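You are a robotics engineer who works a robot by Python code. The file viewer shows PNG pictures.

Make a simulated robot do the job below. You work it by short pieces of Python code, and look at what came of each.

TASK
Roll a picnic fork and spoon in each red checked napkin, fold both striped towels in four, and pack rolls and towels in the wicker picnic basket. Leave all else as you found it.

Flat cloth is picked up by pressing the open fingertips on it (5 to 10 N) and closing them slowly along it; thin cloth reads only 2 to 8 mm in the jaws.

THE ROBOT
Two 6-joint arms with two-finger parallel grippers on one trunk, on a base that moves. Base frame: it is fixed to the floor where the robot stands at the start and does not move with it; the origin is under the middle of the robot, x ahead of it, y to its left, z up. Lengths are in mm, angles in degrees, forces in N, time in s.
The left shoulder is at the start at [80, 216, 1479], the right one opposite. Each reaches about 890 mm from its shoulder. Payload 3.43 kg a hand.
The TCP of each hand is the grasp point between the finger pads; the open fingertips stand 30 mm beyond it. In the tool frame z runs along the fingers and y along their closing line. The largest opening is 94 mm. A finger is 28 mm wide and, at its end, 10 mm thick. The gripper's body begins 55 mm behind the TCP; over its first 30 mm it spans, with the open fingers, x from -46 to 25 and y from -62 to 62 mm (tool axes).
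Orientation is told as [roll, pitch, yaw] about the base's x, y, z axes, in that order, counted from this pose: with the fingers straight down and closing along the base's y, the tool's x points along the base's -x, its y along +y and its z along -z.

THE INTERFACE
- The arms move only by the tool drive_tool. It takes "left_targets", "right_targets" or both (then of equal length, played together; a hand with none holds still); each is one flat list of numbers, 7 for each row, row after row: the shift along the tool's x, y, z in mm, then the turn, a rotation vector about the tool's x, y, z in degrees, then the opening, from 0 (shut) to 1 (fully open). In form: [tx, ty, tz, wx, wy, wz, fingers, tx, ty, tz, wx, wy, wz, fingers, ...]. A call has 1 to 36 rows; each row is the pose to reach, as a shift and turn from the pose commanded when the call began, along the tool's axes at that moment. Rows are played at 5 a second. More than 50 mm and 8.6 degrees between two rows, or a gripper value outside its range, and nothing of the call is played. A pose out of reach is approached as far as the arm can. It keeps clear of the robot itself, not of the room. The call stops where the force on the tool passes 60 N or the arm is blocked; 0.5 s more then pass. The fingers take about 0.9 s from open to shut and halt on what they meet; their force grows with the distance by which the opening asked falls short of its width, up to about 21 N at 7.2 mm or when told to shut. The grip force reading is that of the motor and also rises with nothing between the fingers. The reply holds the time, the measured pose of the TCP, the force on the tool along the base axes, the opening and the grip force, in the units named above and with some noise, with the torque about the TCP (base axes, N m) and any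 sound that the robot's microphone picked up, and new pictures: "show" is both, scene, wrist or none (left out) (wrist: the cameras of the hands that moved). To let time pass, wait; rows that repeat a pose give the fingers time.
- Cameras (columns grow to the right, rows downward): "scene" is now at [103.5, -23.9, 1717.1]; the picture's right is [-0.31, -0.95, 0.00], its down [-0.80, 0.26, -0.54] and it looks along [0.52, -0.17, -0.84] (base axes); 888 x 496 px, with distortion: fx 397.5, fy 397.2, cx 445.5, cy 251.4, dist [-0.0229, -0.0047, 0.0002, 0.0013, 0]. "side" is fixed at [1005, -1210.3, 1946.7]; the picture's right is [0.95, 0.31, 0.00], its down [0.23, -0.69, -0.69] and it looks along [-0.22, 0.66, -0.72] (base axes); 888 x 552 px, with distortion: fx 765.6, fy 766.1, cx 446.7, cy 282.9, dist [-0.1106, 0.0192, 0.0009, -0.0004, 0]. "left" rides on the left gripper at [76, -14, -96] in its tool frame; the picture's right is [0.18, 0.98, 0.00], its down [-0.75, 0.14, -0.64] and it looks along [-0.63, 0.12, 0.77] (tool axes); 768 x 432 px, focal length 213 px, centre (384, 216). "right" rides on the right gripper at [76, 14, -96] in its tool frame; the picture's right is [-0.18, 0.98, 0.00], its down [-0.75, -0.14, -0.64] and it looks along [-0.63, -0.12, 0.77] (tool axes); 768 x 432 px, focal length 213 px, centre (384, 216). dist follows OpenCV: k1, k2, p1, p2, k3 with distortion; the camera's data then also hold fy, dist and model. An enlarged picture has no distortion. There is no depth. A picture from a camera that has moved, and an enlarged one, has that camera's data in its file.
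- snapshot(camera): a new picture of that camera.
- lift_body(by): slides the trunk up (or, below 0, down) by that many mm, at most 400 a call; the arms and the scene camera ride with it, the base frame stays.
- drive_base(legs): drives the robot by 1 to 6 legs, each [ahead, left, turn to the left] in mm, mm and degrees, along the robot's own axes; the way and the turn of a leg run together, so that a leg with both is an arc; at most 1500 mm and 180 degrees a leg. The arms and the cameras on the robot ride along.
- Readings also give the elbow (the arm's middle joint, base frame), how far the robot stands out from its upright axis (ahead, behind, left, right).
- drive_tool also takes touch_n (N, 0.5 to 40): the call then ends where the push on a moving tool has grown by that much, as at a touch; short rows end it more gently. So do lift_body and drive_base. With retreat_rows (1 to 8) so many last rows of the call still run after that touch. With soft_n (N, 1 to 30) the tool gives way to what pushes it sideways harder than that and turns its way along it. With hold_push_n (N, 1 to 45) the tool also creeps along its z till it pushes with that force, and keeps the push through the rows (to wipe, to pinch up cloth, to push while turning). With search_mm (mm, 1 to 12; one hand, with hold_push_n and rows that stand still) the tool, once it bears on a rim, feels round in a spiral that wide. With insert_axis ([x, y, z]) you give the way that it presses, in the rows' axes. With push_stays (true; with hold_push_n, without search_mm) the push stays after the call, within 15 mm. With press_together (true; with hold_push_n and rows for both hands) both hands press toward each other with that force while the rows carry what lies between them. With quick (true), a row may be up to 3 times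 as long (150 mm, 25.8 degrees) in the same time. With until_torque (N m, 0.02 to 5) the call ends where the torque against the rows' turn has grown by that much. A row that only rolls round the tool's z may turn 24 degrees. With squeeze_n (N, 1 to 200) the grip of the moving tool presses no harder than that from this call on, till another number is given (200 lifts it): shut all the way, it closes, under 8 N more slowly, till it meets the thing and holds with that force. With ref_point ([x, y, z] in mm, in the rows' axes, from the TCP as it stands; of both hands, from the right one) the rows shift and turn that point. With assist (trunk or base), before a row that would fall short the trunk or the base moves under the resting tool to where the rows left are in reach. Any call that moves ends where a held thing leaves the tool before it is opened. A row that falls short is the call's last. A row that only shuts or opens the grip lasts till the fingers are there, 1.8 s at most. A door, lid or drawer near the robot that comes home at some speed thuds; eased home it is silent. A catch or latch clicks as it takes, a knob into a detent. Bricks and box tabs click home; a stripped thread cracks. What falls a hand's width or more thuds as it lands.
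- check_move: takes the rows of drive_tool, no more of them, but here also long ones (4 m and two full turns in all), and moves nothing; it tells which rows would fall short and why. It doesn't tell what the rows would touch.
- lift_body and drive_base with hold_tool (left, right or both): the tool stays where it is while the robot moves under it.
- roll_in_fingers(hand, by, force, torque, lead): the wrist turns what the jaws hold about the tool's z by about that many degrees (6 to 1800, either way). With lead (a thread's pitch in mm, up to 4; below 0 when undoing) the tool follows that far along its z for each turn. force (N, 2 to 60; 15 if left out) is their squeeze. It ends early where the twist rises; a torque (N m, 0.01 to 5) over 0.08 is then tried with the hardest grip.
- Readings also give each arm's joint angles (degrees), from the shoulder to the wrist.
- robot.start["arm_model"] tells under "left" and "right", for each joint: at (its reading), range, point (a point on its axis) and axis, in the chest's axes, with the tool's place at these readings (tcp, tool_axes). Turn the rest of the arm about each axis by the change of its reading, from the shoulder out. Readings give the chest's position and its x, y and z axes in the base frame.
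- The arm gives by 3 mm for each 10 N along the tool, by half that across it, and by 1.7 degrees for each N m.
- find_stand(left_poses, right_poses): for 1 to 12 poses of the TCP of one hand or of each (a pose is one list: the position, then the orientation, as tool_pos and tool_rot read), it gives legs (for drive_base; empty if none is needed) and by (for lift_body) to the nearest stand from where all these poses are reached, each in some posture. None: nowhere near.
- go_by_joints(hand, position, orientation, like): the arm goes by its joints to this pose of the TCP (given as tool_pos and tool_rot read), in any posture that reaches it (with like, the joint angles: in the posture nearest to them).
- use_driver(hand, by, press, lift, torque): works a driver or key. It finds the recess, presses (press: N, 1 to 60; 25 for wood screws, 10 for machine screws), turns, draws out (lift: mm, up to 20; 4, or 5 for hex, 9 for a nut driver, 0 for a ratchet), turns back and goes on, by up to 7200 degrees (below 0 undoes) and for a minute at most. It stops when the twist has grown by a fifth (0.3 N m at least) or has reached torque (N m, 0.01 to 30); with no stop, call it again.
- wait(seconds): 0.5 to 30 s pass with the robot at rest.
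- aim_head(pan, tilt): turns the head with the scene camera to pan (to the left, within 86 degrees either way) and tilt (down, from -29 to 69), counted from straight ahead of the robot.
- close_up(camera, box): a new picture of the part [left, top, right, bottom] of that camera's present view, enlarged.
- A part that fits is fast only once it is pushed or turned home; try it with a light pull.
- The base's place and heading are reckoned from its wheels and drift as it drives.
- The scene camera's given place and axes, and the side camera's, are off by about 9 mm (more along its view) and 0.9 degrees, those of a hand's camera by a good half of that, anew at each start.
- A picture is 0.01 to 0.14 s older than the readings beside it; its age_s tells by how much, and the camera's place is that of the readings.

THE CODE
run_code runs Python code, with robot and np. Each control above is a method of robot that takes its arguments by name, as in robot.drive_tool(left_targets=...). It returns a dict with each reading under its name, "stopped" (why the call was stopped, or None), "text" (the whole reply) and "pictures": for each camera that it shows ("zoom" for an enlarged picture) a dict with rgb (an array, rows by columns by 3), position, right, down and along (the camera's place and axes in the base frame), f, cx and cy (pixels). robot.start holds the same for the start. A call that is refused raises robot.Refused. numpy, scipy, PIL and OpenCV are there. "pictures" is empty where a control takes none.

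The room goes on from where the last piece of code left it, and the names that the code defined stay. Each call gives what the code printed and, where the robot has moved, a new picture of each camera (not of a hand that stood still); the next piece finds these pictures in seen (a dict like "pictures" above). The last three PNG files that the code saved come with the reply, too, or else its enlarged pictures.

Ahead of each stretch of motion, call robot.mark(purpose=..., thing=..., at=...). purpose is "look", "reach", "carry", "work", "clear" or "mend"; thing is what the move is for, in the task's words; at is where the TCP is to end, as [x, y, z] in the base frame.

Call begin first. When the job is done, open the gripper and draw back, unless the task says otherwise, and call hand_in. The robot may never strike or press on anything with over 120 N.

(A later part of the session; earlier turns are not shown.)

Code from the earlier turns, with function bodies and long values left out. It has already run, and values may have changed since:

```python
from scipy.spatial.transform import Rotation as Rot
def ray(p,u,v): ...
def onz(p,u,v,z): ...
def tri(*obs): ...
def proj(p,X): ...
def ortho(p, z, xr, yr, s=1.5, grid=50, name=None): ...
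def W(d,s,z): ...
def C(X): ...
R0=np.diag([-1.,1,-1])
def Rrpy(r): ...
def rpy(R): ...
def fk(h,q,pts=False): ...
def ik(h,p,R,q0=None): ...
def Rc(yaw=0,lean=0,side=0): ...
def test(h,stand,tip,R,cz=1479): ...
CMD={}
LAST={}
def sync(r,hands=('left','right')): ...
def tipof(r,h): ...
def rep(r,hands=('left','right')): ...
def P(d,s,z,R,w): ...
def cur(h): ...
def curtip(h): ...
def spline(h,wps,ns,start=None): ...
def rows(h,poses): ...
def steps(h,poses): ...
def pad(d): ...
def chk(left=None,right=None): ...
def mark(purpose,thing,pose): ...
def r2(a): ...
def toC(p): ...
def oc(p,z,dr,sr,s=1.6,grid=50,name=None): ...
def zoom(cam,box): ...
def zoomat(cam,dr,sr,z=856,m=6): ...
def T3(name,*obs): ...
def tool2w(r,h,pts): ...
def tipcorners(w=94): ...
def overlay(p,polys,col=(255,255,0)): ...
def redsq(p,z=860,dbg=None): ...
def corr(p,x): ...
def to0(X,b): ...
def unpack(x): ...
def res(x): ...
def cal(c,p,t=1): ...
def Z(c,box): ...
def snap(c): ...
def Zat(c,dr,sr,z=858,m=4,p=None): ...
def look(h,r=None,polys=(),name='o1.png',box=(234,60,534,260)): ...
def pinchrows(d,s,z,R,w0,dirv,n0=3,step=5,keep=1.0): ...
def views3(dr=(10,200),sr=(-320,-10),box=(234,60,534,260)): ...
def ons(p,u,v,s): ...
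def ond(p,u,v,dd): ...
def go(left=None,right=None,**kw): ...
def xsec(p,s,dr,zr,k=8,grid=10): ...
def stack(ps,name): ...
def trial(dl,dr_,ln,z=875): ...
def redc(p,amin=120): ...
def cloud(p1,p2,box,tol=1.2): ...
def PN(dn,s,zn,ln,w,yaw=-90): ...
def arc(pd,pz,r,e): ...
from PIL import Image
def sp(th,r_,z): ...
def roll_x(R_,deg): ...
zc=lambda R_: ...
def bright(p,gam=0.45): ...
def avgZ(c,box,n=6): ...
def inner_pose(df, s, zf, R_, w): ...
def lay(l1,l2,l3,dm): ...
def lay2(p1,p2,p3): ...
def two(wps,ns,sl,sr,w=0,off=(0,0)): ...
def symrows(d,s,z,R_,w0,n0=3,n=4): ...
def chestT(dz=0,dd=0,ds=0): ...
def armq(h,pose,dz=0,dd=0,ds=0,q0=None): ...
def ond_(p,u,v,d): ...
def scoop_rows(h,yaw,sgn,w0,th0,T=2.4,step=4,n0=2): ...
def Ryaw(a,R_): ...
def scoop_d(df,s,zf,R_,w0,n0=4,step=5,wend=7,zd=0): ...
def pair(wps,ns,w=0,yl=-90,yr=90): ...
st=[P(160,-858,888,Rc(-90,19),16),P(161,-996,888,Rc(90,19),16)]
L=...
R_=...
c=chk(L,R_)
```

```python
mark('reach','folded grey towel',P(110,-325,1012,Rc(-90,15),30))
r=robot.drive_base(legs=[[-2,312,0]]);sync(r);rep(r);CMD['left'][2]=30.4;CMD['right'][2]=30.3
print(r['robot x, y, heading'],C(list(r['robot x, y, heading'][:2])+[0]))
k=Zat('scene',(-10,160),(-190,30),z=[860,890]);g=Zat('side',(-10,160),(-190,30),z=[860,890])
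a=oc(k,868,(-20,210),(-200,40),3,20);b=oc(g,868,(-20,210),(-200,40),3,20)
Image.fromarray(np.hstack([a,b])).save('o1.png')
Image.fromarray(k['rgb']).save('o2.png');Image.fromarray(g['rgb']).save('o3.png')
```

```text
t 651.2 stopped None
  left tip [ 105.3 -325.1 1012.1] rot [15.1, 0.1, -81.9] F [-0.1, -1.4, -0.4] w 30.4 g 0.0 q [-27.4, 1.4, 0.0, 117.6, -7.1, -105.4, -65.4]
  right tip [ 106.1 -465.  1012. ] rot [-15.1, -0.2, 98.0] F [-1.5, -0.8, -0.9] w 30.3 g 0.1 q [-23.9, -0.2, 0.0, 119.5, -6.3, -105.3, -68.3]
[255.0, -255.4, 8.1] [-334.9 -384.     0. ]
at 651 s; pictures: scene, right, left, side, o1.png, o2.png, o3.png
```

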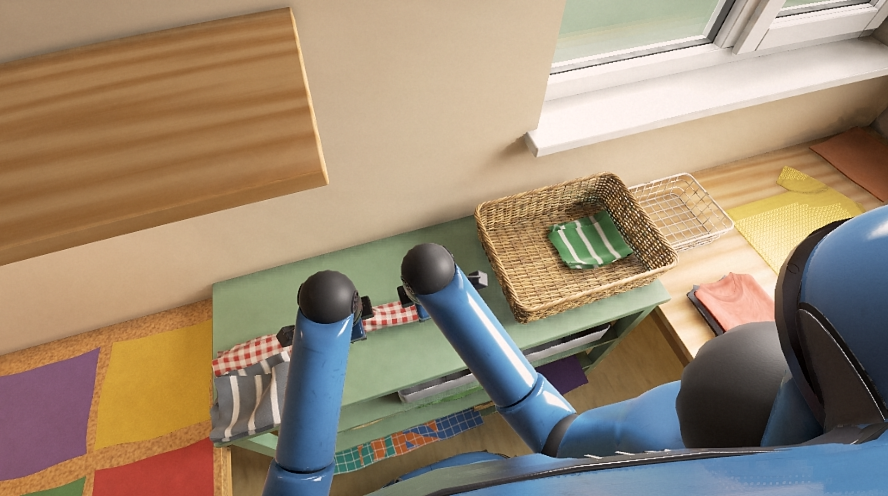

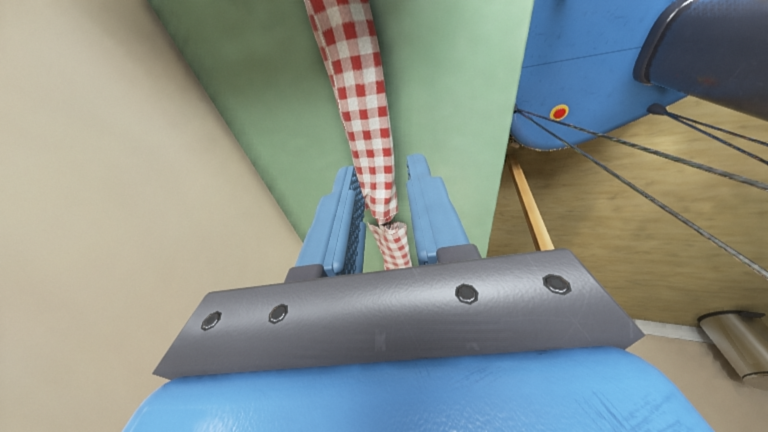

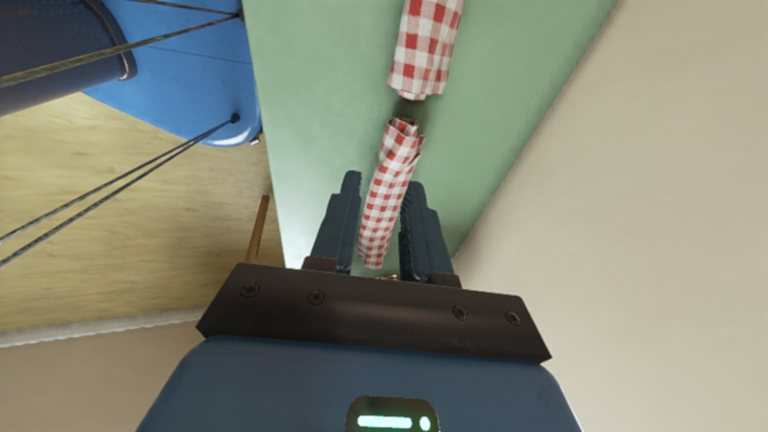

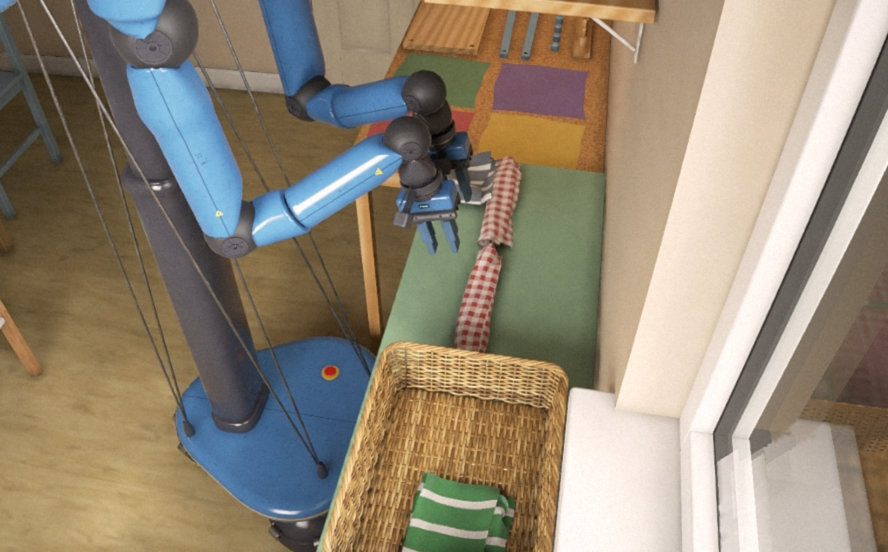

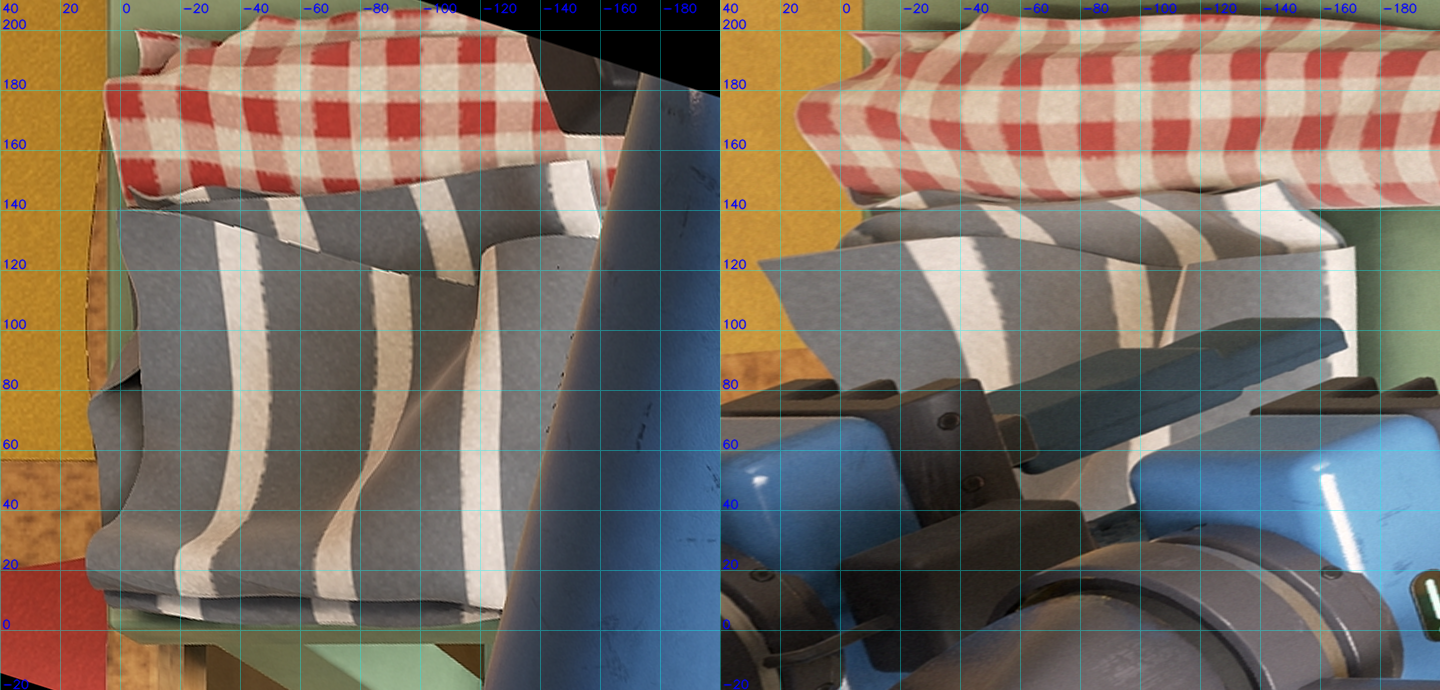

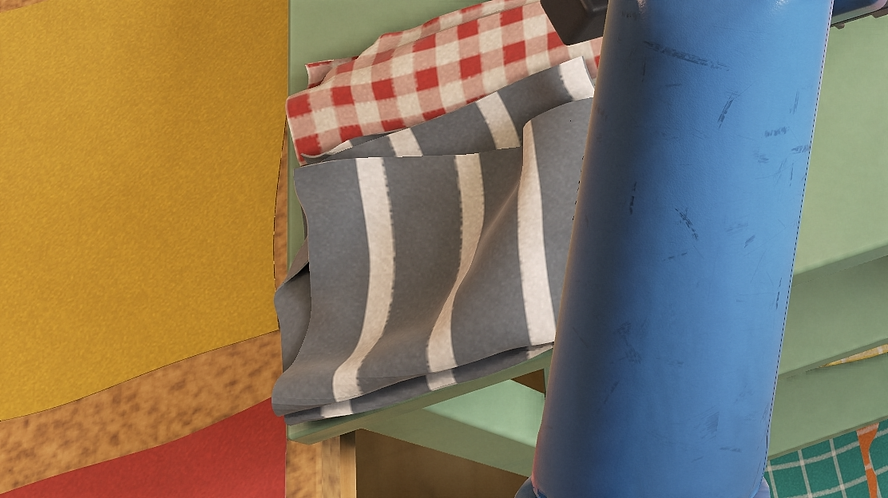

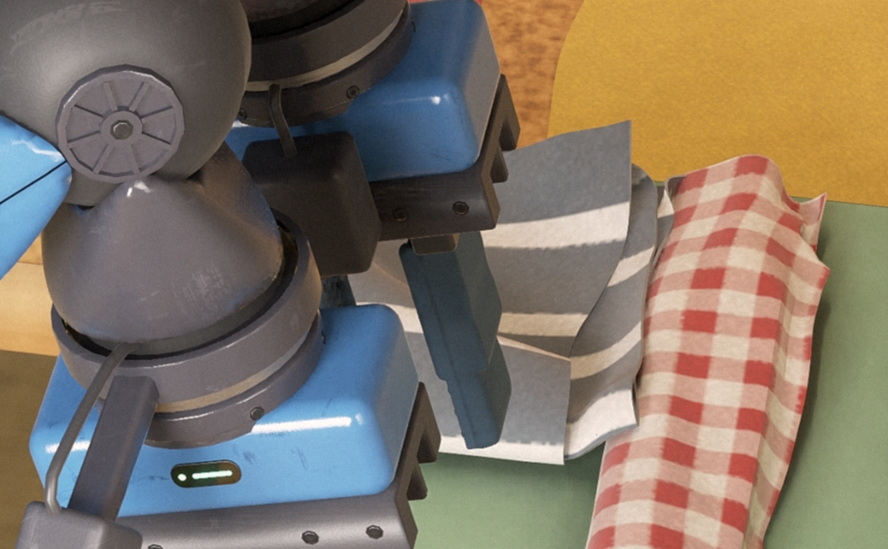

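```python
RL=Rc(-91,8);RR=Rc(89,8)
gL=P(10,-14,905,RL,34);gR=P(9,-151,905,RR,34)
L=spline('left',[P(55,-150,975,Rc(-90,13),34),P(13,-25,930,Rc(-91,9),34),gL],[5,5,3])
R_=spline('right',[P(55,-289,975,Rc(90,13),34),P(12,-162,930,Rc(89,9),34),gR],[5,5,3])
c=chk(L,R_)
for h,p in (('left',P(15,-14,863,RL,34)),('right',P(15,-151,863,RR,34)),('right',P(135,-151,1112,Rc(90,32),34)),('right',P(70,-151,985,Rc(90,14),34))):
    q,e,pts=armq(h,p);print(h,np.round(q),round(e,1),np.round(pts[-2]))
if 'every row is in reach' in c['text']:
    mark('reach','folded grey towel (near side)',gL)
    r=go(L,R_)
    zl=Z('left',(270,70,500,240));zr=Z('right',(270,70,500,240))
    Image.fromarray(np.hstack([zl['rgb'],zr['rgb']])).save('o1.png')
    a=oc(zl,864,(-30,70),(-70,40),5,10);b=oc(zr,864,(-30,70),(-200,-90),5,10)
    Image.fromarray(np.hstack([a,b])).save('o2.png')
    g=Zat('side',(-40,60),(-185,20),z=[855,905]);Image.fromarray(g['rgb']).save('o3.png')
```

```text
{'left': (13, (np.float64(41.1), np.float64(0.8))), 'right': (13, (np.float64(41.3), np.float64(0.8)))} right hand would fall short: row 8, 9, 10, 11, 12, 13 (row 8: the arm would meet the robot's body; short by 28.0 mm and 1.0 degrees; no clear posture reaches the last pose from here; it does with the base 0.0 mm ahead and 200.0 to the left; with assist the robot looks for a place from which the rows are in reach)
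left [  32.  -11.    0.  103.    4.  -86. -124.] 0.0 [ -18.  -14. 1096.]
right [-62.  28.   0.  55.  -7. -79. -26.] 0.0 [ -18. -151. 1096.]
right [-59.  33.   0.  85. -28. -99. -40.] 0.0 [  11. -151. 1311.]
right [-59.  29.   0.  74. -12. -95. -33.] 0.0 [  13. -151. 1213.]
at 651 s; pictures: scene, side
```

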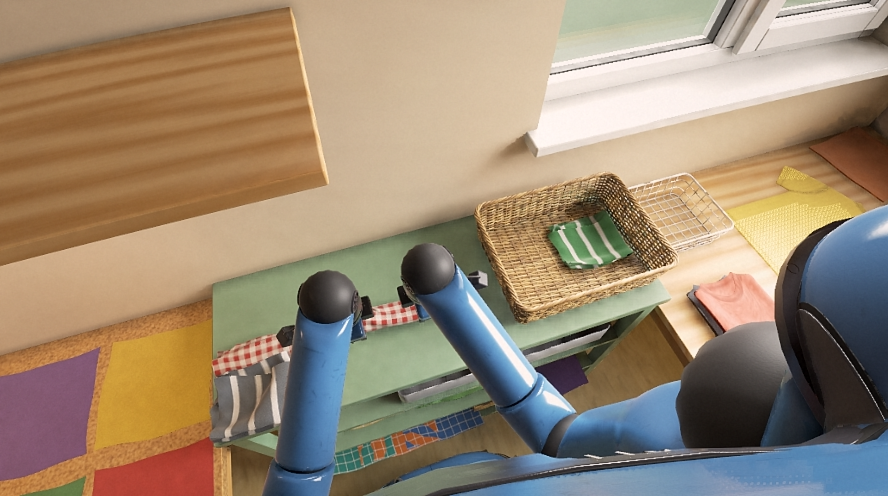

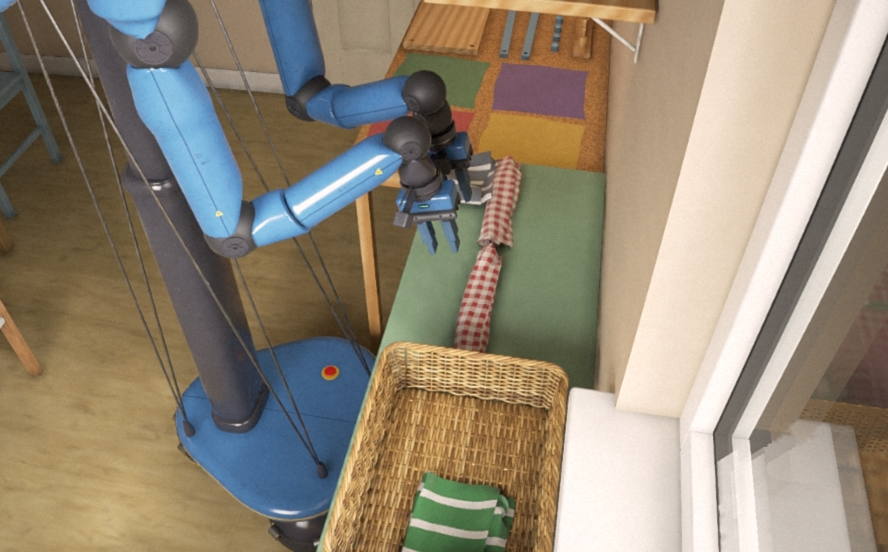

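```python
print([ (i+1,np.round(armq('right',p)[0][:2],1).tolist()) for i,p in enumerate(R_)])
def rpy(R): return Rot.from_matrix(R@R0.T).as_euler('xyz',degrees=True)
def pl_(p): return [float(x) for x in p[0]]+[float(x) for x in rpy(p[1])]
print(pl_(cur('right')),LAST['right_tool_pos'],LAST['right_tool_rot'])
for dd,ds in [(-50,32),(-70,32),(-90,32)]:
    print(dd,ds)
    for p in (P(15,-151,863,RR,34),P(9,-151,905,RR,34),P(70,-160,985,Rc(90,14),34),P(135,-200,1112,Rc(90,32),34)):
        q,e,pts=armq('right',p,0,dd,ds);print('  ',np.round(q,1),round(e,1))
lp=[pl_(P(15,-14,863,RL,34)),pl_(P(9,-14,905,RL,34))];rp=[pl_(P(15,-151,863,RR,34)),pl_(P(9,-151,905,RR,34))]
print(robot.find_stand(left_poses=lp,right_poses=rp)['text'])
```

```text
[(1, [-30.5, 1.0]), (2, [-36.5, 2.7]), (3, [-41.7, 4.7]), (4, [-46.1, 7.0]), (5, [-49.9, 9.5]), (6, [-53.3, 12.3]), (7, [-56.5, 15.5]), (8, [-59.1, 18.8]), (9, [-60.9, 21.6]), (10, [-61.7, 23.4]), (11, [-62.0, 24.3]), (12, [-62.2, 25.1]), (13, [-62.2, 25.5])]
[695.2, -277.0, 1041.0, -15.099999999999996, -0.2000000000000003, 98.00000000000001] [695.2, -277.0, 1041.0] [-15.1, -0.2, 98.0]
-50 32
   [-54.9  27.3   0.   55.1  -6.8 -78.  -32.4] 0.0
   [-55.5  25.1   0.   66.2  -6.7 -87.  -32.9] 0.0
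   [-51.5  28.    0.   75.2 -11.1 -94.5 -39.7] 0.0
   [-48.9  27.3   0.   94.7 -24.1 -99.2 -49.4] 0.0
-70 32
   [-53.1  30.1   0.   50.5  -6.7 -76.  -34. ] 0.0
   [-53.6  27.4   0.   62.6  -6.5 -85.4 -34.6] 0.0
   [-49.9  30.2   0.   71.5 -10.8 -92.7 -41. ] 0.0
   [-47.2  29.2   0.   91.5 -23.3 -97.3 -50.2] 0.0
-90 32
   [-51.4  33.2   0.   45.1  -6.6 -73.5 -35.5] 0.0
   [-51.9  29.9   0.   58.4  -6.4 -83.6 -36.2] 0.0
   [-48.2  32.7   0.   67.4 -10.5 -90.8 -42.3] 0.0
   [-45.5  31.2   0.   88.  -22.6 -95.4 -50.9] 0.0
legs: [[0.0, 75.0, 0.0], [0.0, 0.0, 30.0]]
by: 0.0
at 651 s; pictures: scene, side
```

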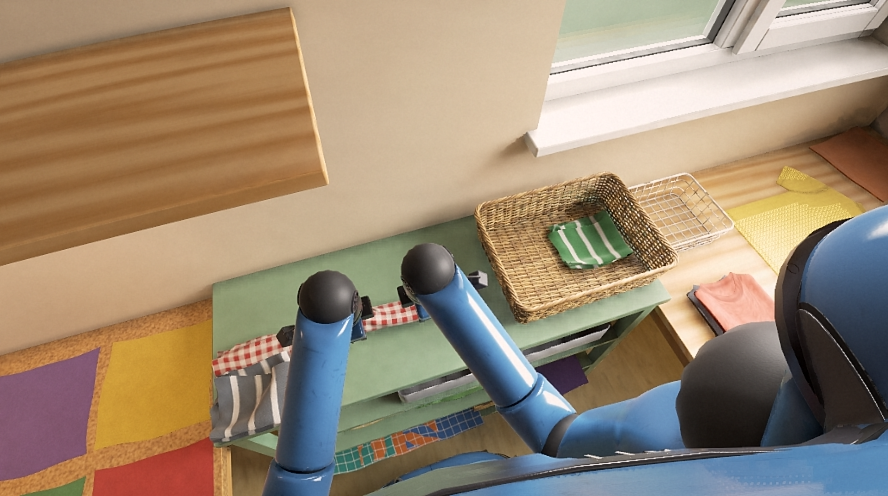

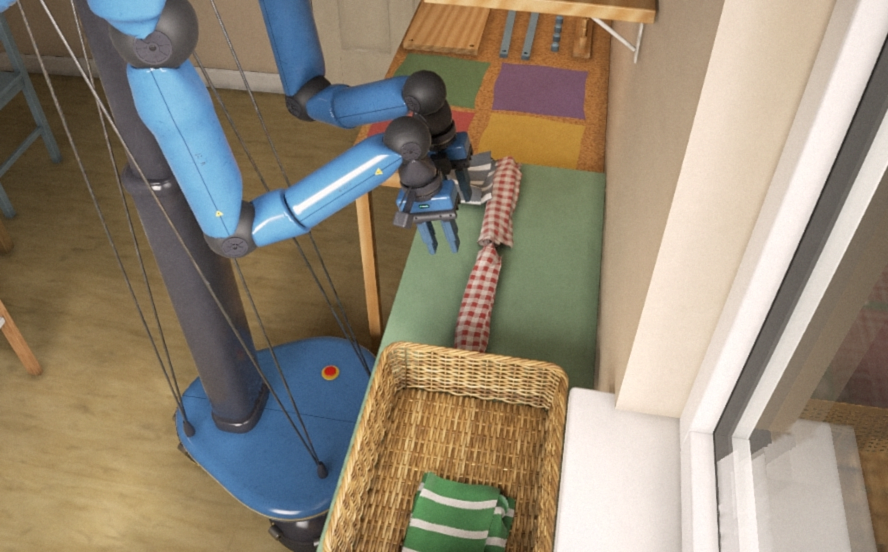

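```python
mark('reach','folded grey towel (near side)',gL)
r=robot.drive_base(legs=[[-60,32,0]]);sync(r);rep(r)
print(C(list(r['robot x, y, heading'][:2])+[0]))
L=spline('left',[P(28,-135,975,Rc(-90,13),34),P(12,-25,930,Rc(-91,9),34),gL],[5,4,3])
R_=spline('right',[P(28,-274,975,Rc(90,13),34),P(11,-162,930,Rc(89,9),34),gR],[5,4,3])
c=chk(L,R_)
if 'every row is in reach' in c['text']:
    r=go(L,R_)
    zl=Z('left',(270,70,500,240));zr=Z('right',(270,70,500,240))
    Image.fromarray(np.hstack([zl['rgb'],zr['rgb']])).save('o1.png')
    a=oc(zl,864,(-30,70),(-70,40),5,10);b=oc(zr,864,(-30,70),(-200,-90),5,10)
    Image.fromarray(np.hstack([a,b])).save('o2.png')
    g=Zat('side',(-40,60),(-185,20),z=[855,905]);Image.fromarray(g['rgb']).save('o3.png')
```

```text
t 652.8 stopped None
  left tip [  41.3 -288.4 1013.2] rot [15.3, -0.1, -81.8] F [-0.1, 0.0, -1.4] w 30.4 g 0.0 q [-27.4, 1.3, 0.0, 117.7, -7.1, -105.3, -65.5]
  right tip [  42.3 -428.3 1013.8] rot [-15.3, 0.0, 98.1] F [0.0, -1.7, -1.6] w 30.3 g 0.0 q [-23.9, -0.2, 0.0, 119.5, -6.3, -105.3, -68.2]
[-402.6 -352.5    0. ]
{'left': (12, (np.float64(36.3), np.float64(1.0))), 'right': (12, (np.float64(37.0), np.float64(1.0)))} every row is in reach
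t 656.4 stopped None
  left tip [ 12.8 -15.9 904.1] rot [7.8, 0.1, -83.3] F [-0.1, -0.8, -0.1] w 33.4 g 0.0 q [21.3, -4.9, 0.0, 105.6, 3.0, -93.4, -112.6]
  right tip [  12.  -153.   903.9] rot [-7.7, -0.2, 96.9] F [-1.1, -1.6, -0.2] w 33.3 g 0.1 q [-53.9, 26.0, 0.0, 64.9, -6.3, -86.3, -34.5]
at 656 s; pictures: scene, right, left, side, o1.png, o2.png, o3.png
```

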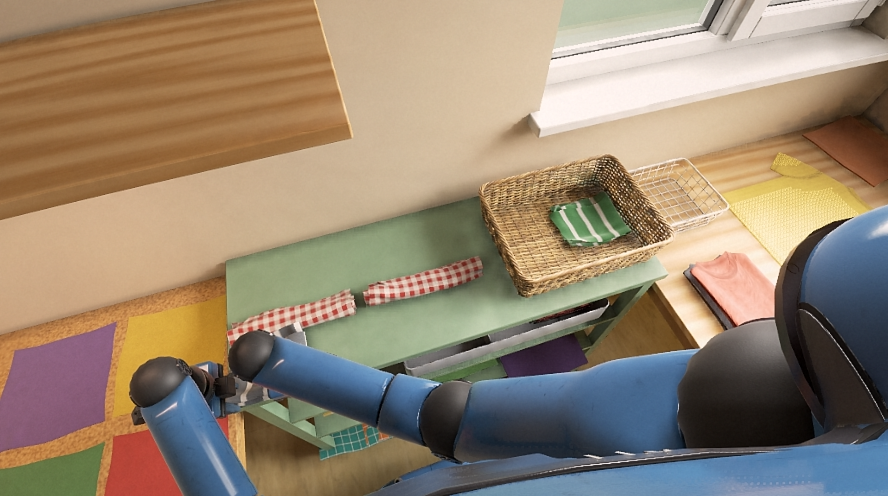

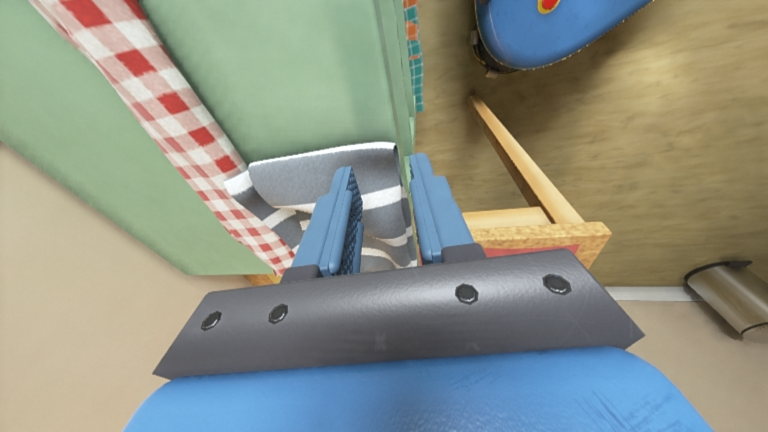

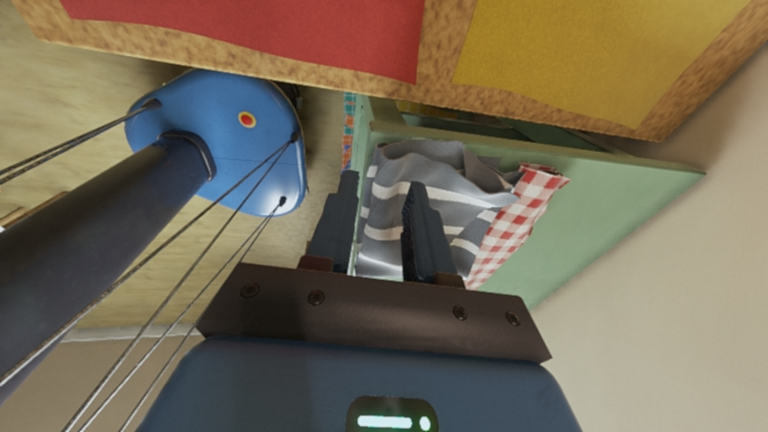

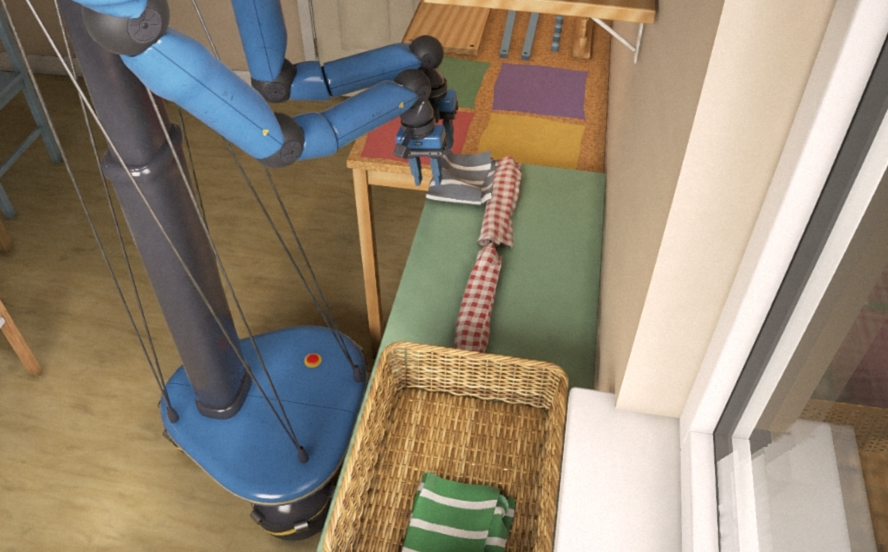

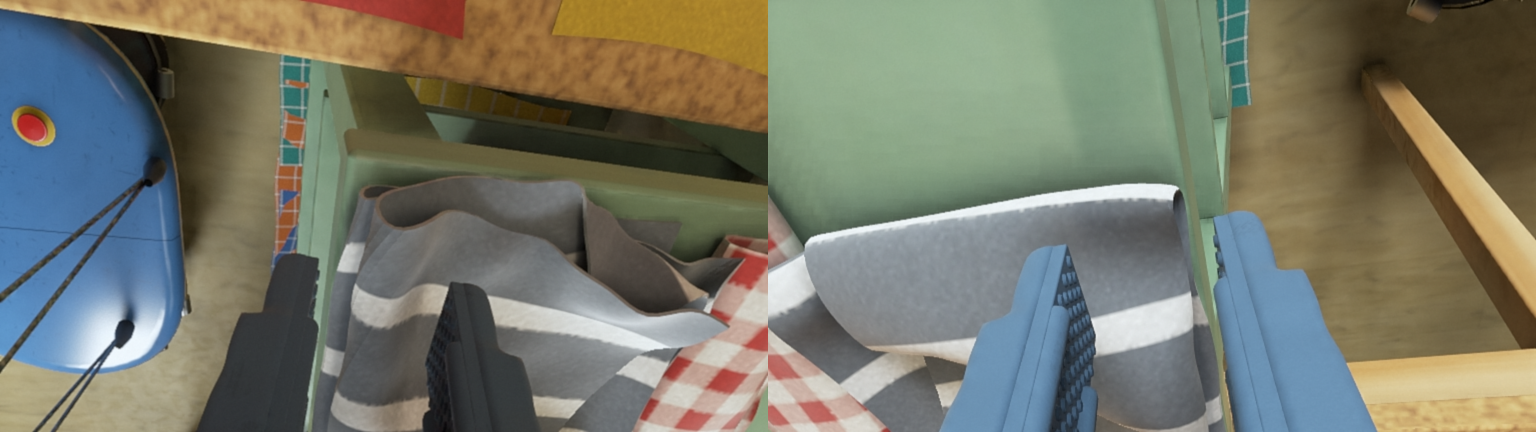

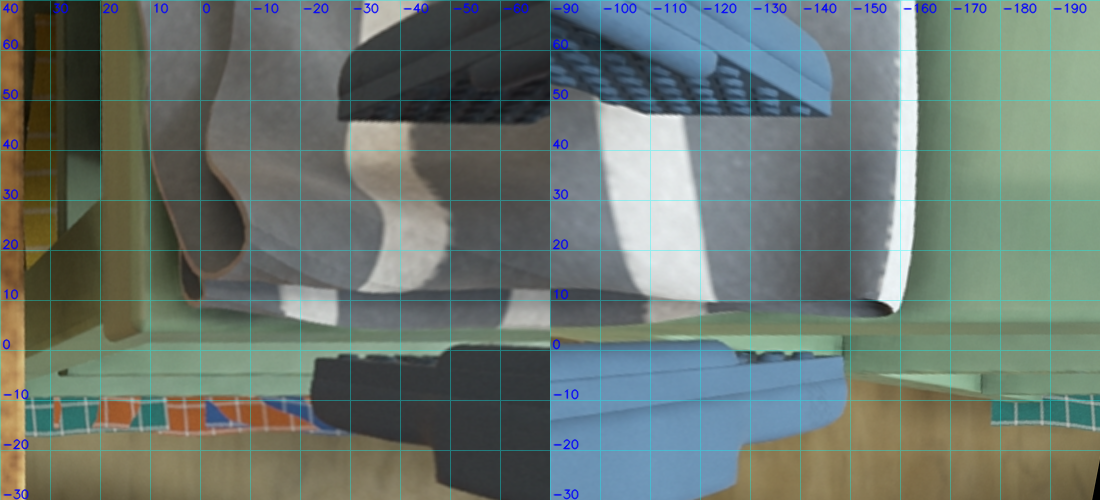

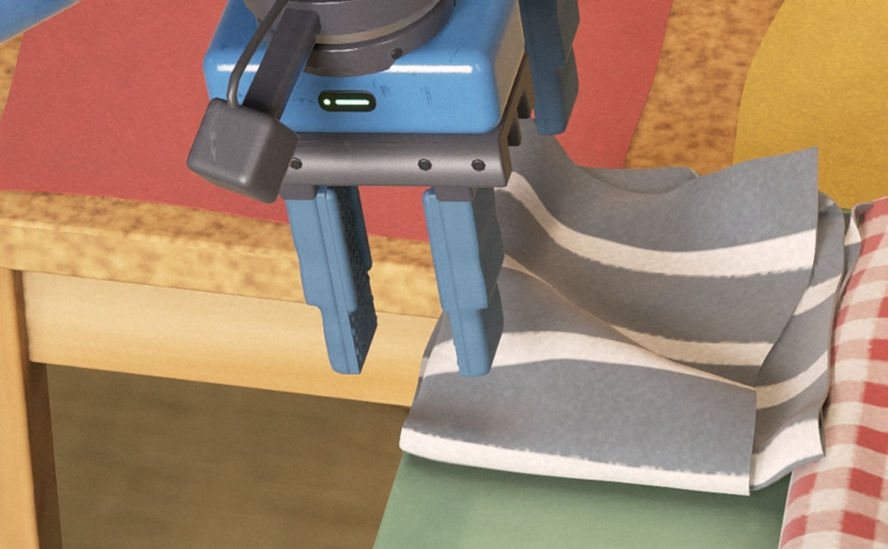

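```python
RL=Rc(-90,10.5);RR=Rc(90,10.5)
CMD['left'][2]=33.4;CMD['right'][2]=33.3
gL=inner_pose(35,-13,868,RL,33.4);gR=inner_pose(35,-144.5,868,RR,33.3)
L=spline('left',[gL],[5]);R_=spline('right',[gR],[5])
c=chk(L,R_)
if 'every row is in reach' in c['text']:
    mark('reach','folded grey towel (near side)',gL)
    r=go(L,R_)
    zl=Z('left',(290,100,480,240));zr=Z('right',(290,100,480,240))
    Image.fromarray(np.hstack([zl['rgb'],zr['rgb']])).save('o1.png')
    g=Zat('side',(-30,70),(-185,20),z=[855,895]);Image.fromarray(g['rgb']).save('o2.png')
```

```text
{'left': (5, (np.float64(8.2), np.float64(0.5))), 'right': (5, (np.float64(8.3), np.float64(0.5)))} every row is in reach
t 657.9 stopped None
  left tip [ 21.3 -14.8 864.2] rot [10.3, 0.3, -82.3] F [0.3, 0.6, -0.9] w 33.4 g 0.1 q [21.4, -5.2, 0.0, 98.4, 3.6, -83.6, -112.2]
  right tip [  21.2 -145.5  864. ] rot [-10.3, -0.2, 97.9] F [-0.6, -0.2, -0.4] w 33.3 g 0.0 q [-54.4, 28.6, 0.0, 52.9, -8.5, -75.6, -33.5]
at 658 s; pictures: scene, right, left, side, o1.png, o2.png
```

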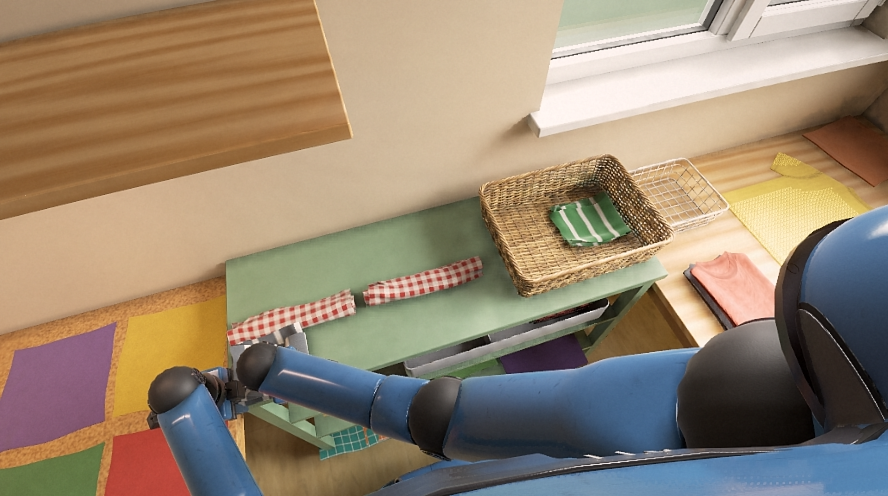

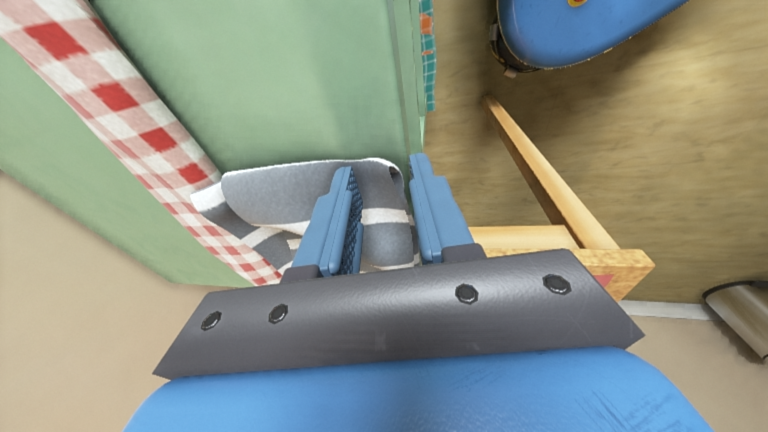

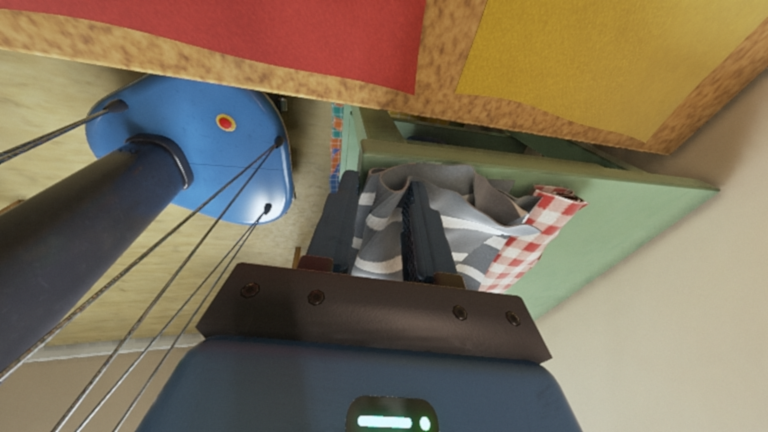

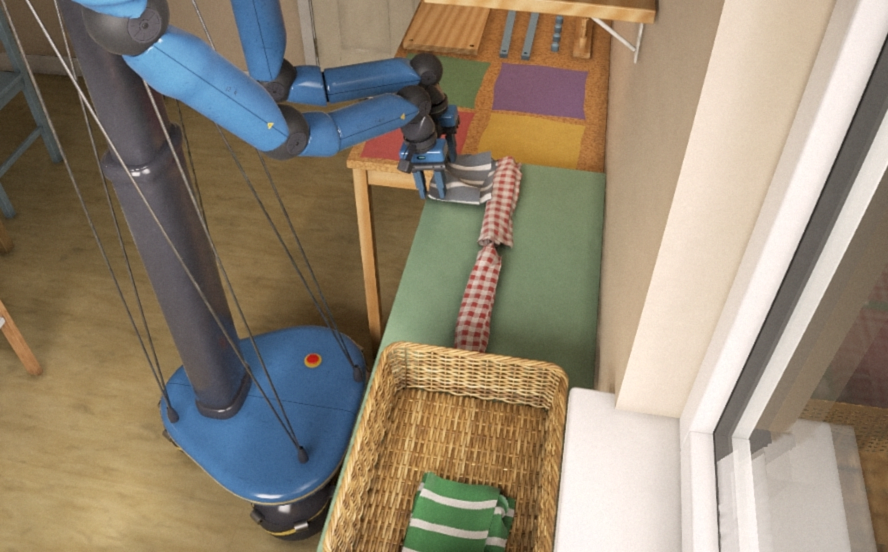

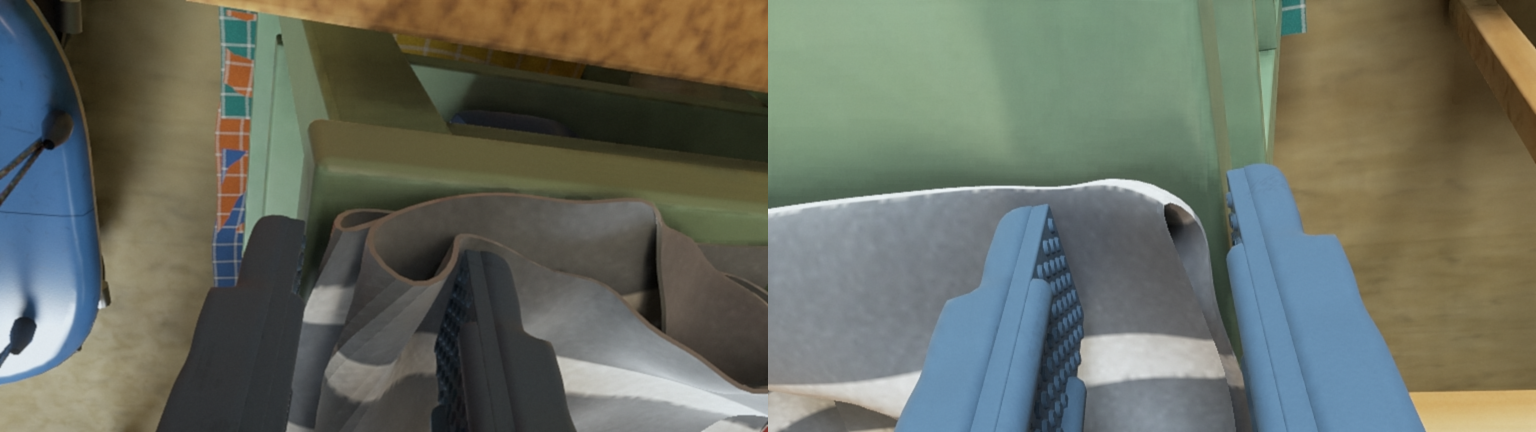

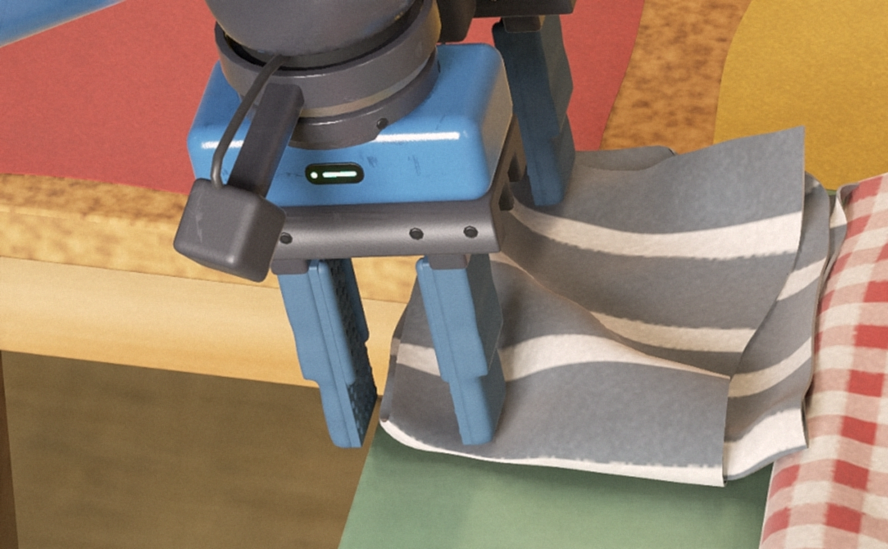

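```python
RL=Rc(-90,9);RR=Rc(90,9)
L=scoop_d(35,-13,868,RL,33.4,zd=1);R_=scoop_d(35,-144.5,868,RR,33.3,zd=1)
mark('reach','folded grey towel (pinch near side)',L[-1])
r=go(L,R_,hold_push_n=6)
zl=Z('left',(290,100,480,240));zr=Z('right',(290,100,480,240))
Image.fromarray(np.hstack([zl['rgb'],zr['rgb']])).save('o1.png')
g=Zat('side',(-30,70),(-185,20),z=[855,895]);Image.fromarray(g['rgb']).save('o2.png')
```

```text
t 660.4 stopped None
  left tip [ 30.4 -14.7 865.6] rot [9.2, 0.0, -82.1] F [-0.4, -2.0, 4.6] w 7.5 g 13.1 q [20.4, -2.2, 0.0, 95.3, 3.2, -84.8, -110.9]
  right tip [  17.3 -145.6  861.4] rot [-7.5, 0.1, 97.9] F [-33.0, -3.3, 2.4] w 23.8 g 20.9 q [-53.3, 31.1, 0.0, 48.2, -6.1, -75.2, -34.9]
at 660 s; pictures: scene, right, left, side, o1.png, o2.png
```

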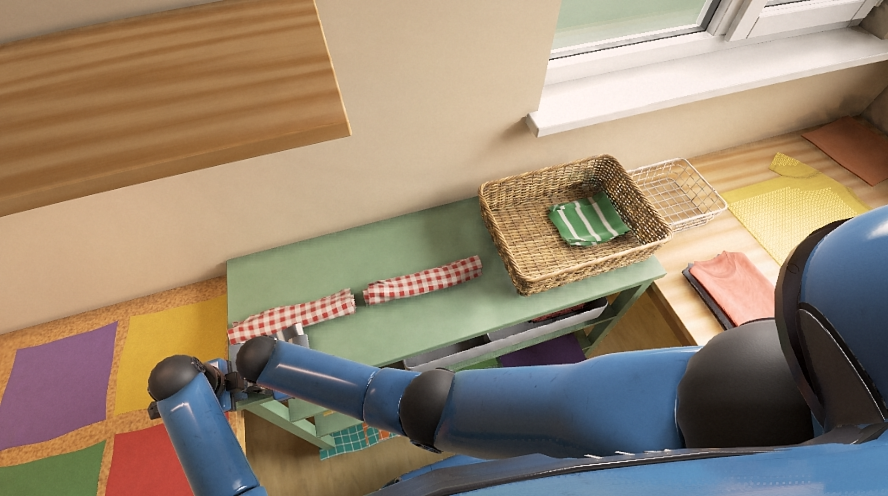

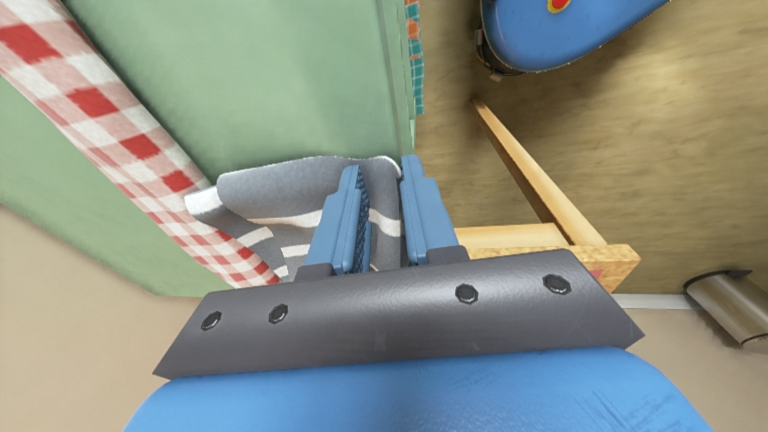

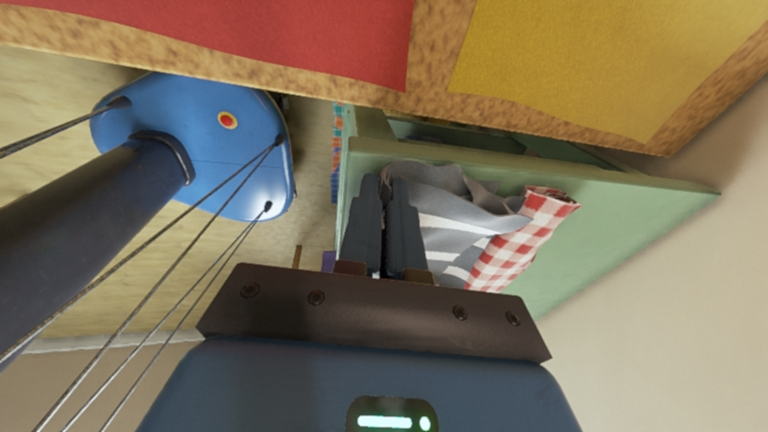

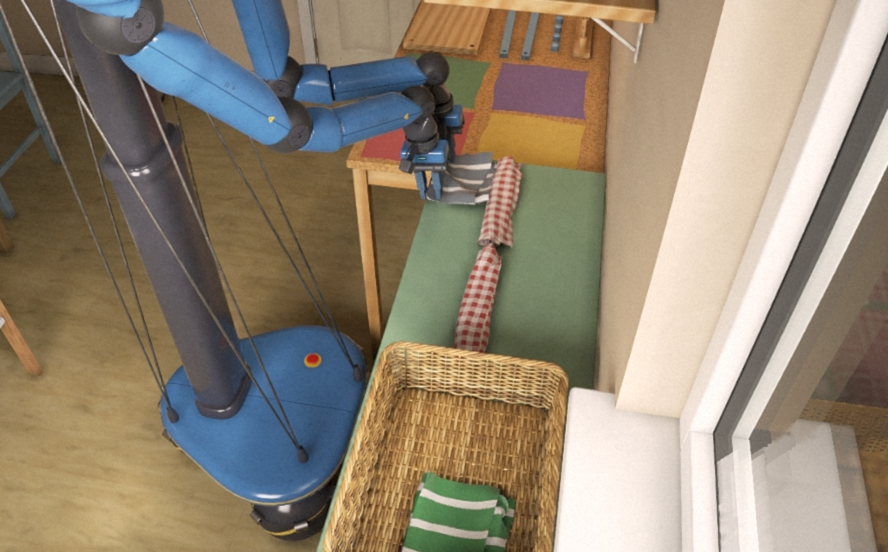

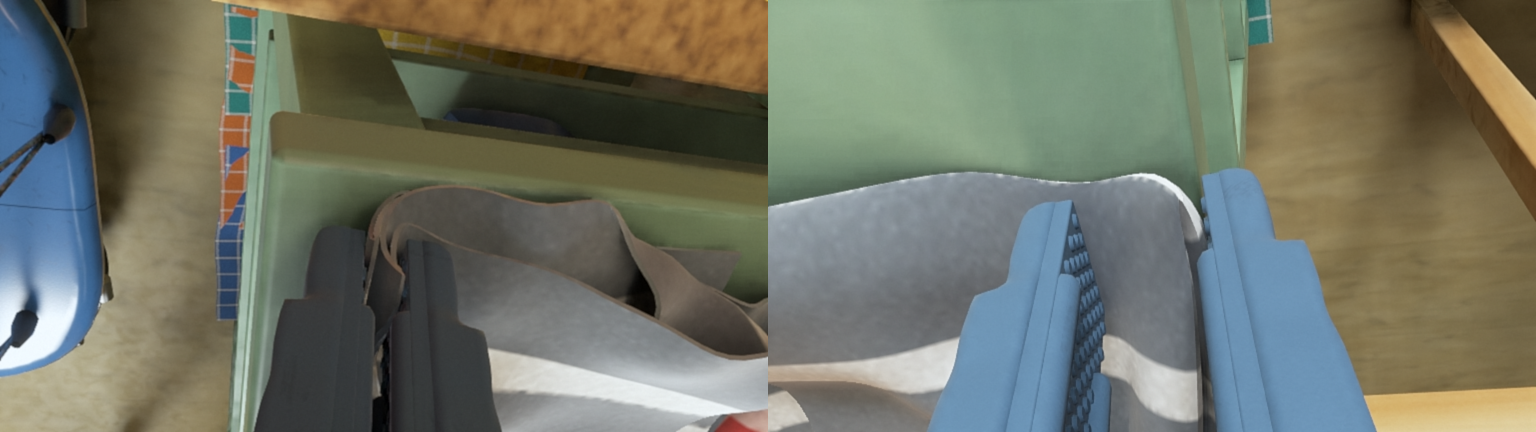

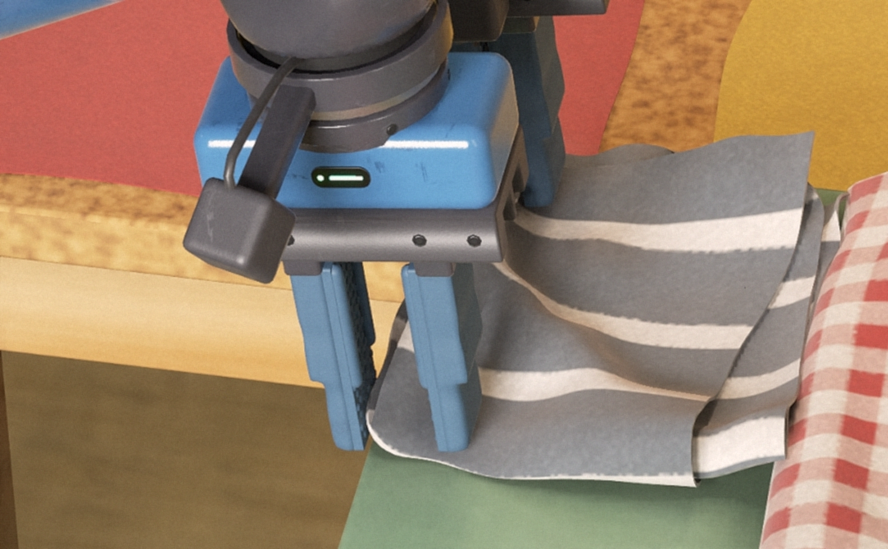

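```python
sync(LAST,['right']);CMD['right'][2]=23.8
RR=Rc(90,4.3)
pre=[inner_pose(29,-145.5,865.5,Rc(90,6),27),inner_pose(30,-145.5,865.5,RR,27),inner_pose(30,-145.5,864.5,RR,27)]
mark('mend','folded grey towel (finger off the cart edge)',pre[-1])
r=go(None,pre)
zr=Z('right',(290,100,480,240));Image.fromarray(zr['rgb']).save('o1.png')
g=Zat('side',(-30,70),(-185,-100),z=[855,895]);Image.fromarray(g['rgb']).save('o2.png')
```

```text
t 661.6 stopped None
  right tip [  33.8 -146.6  863.8] rot [-5.6, -0.2, 97.6] F [-1.0, -0.3, -0.2] w 26.8 g 0.0 q [-51.6, 33.2, 0.0, 45.6, -4.5, -75.3, -36.7]
at 662 s; pictures: scene, right, left, side, o1.png, o2.png
```

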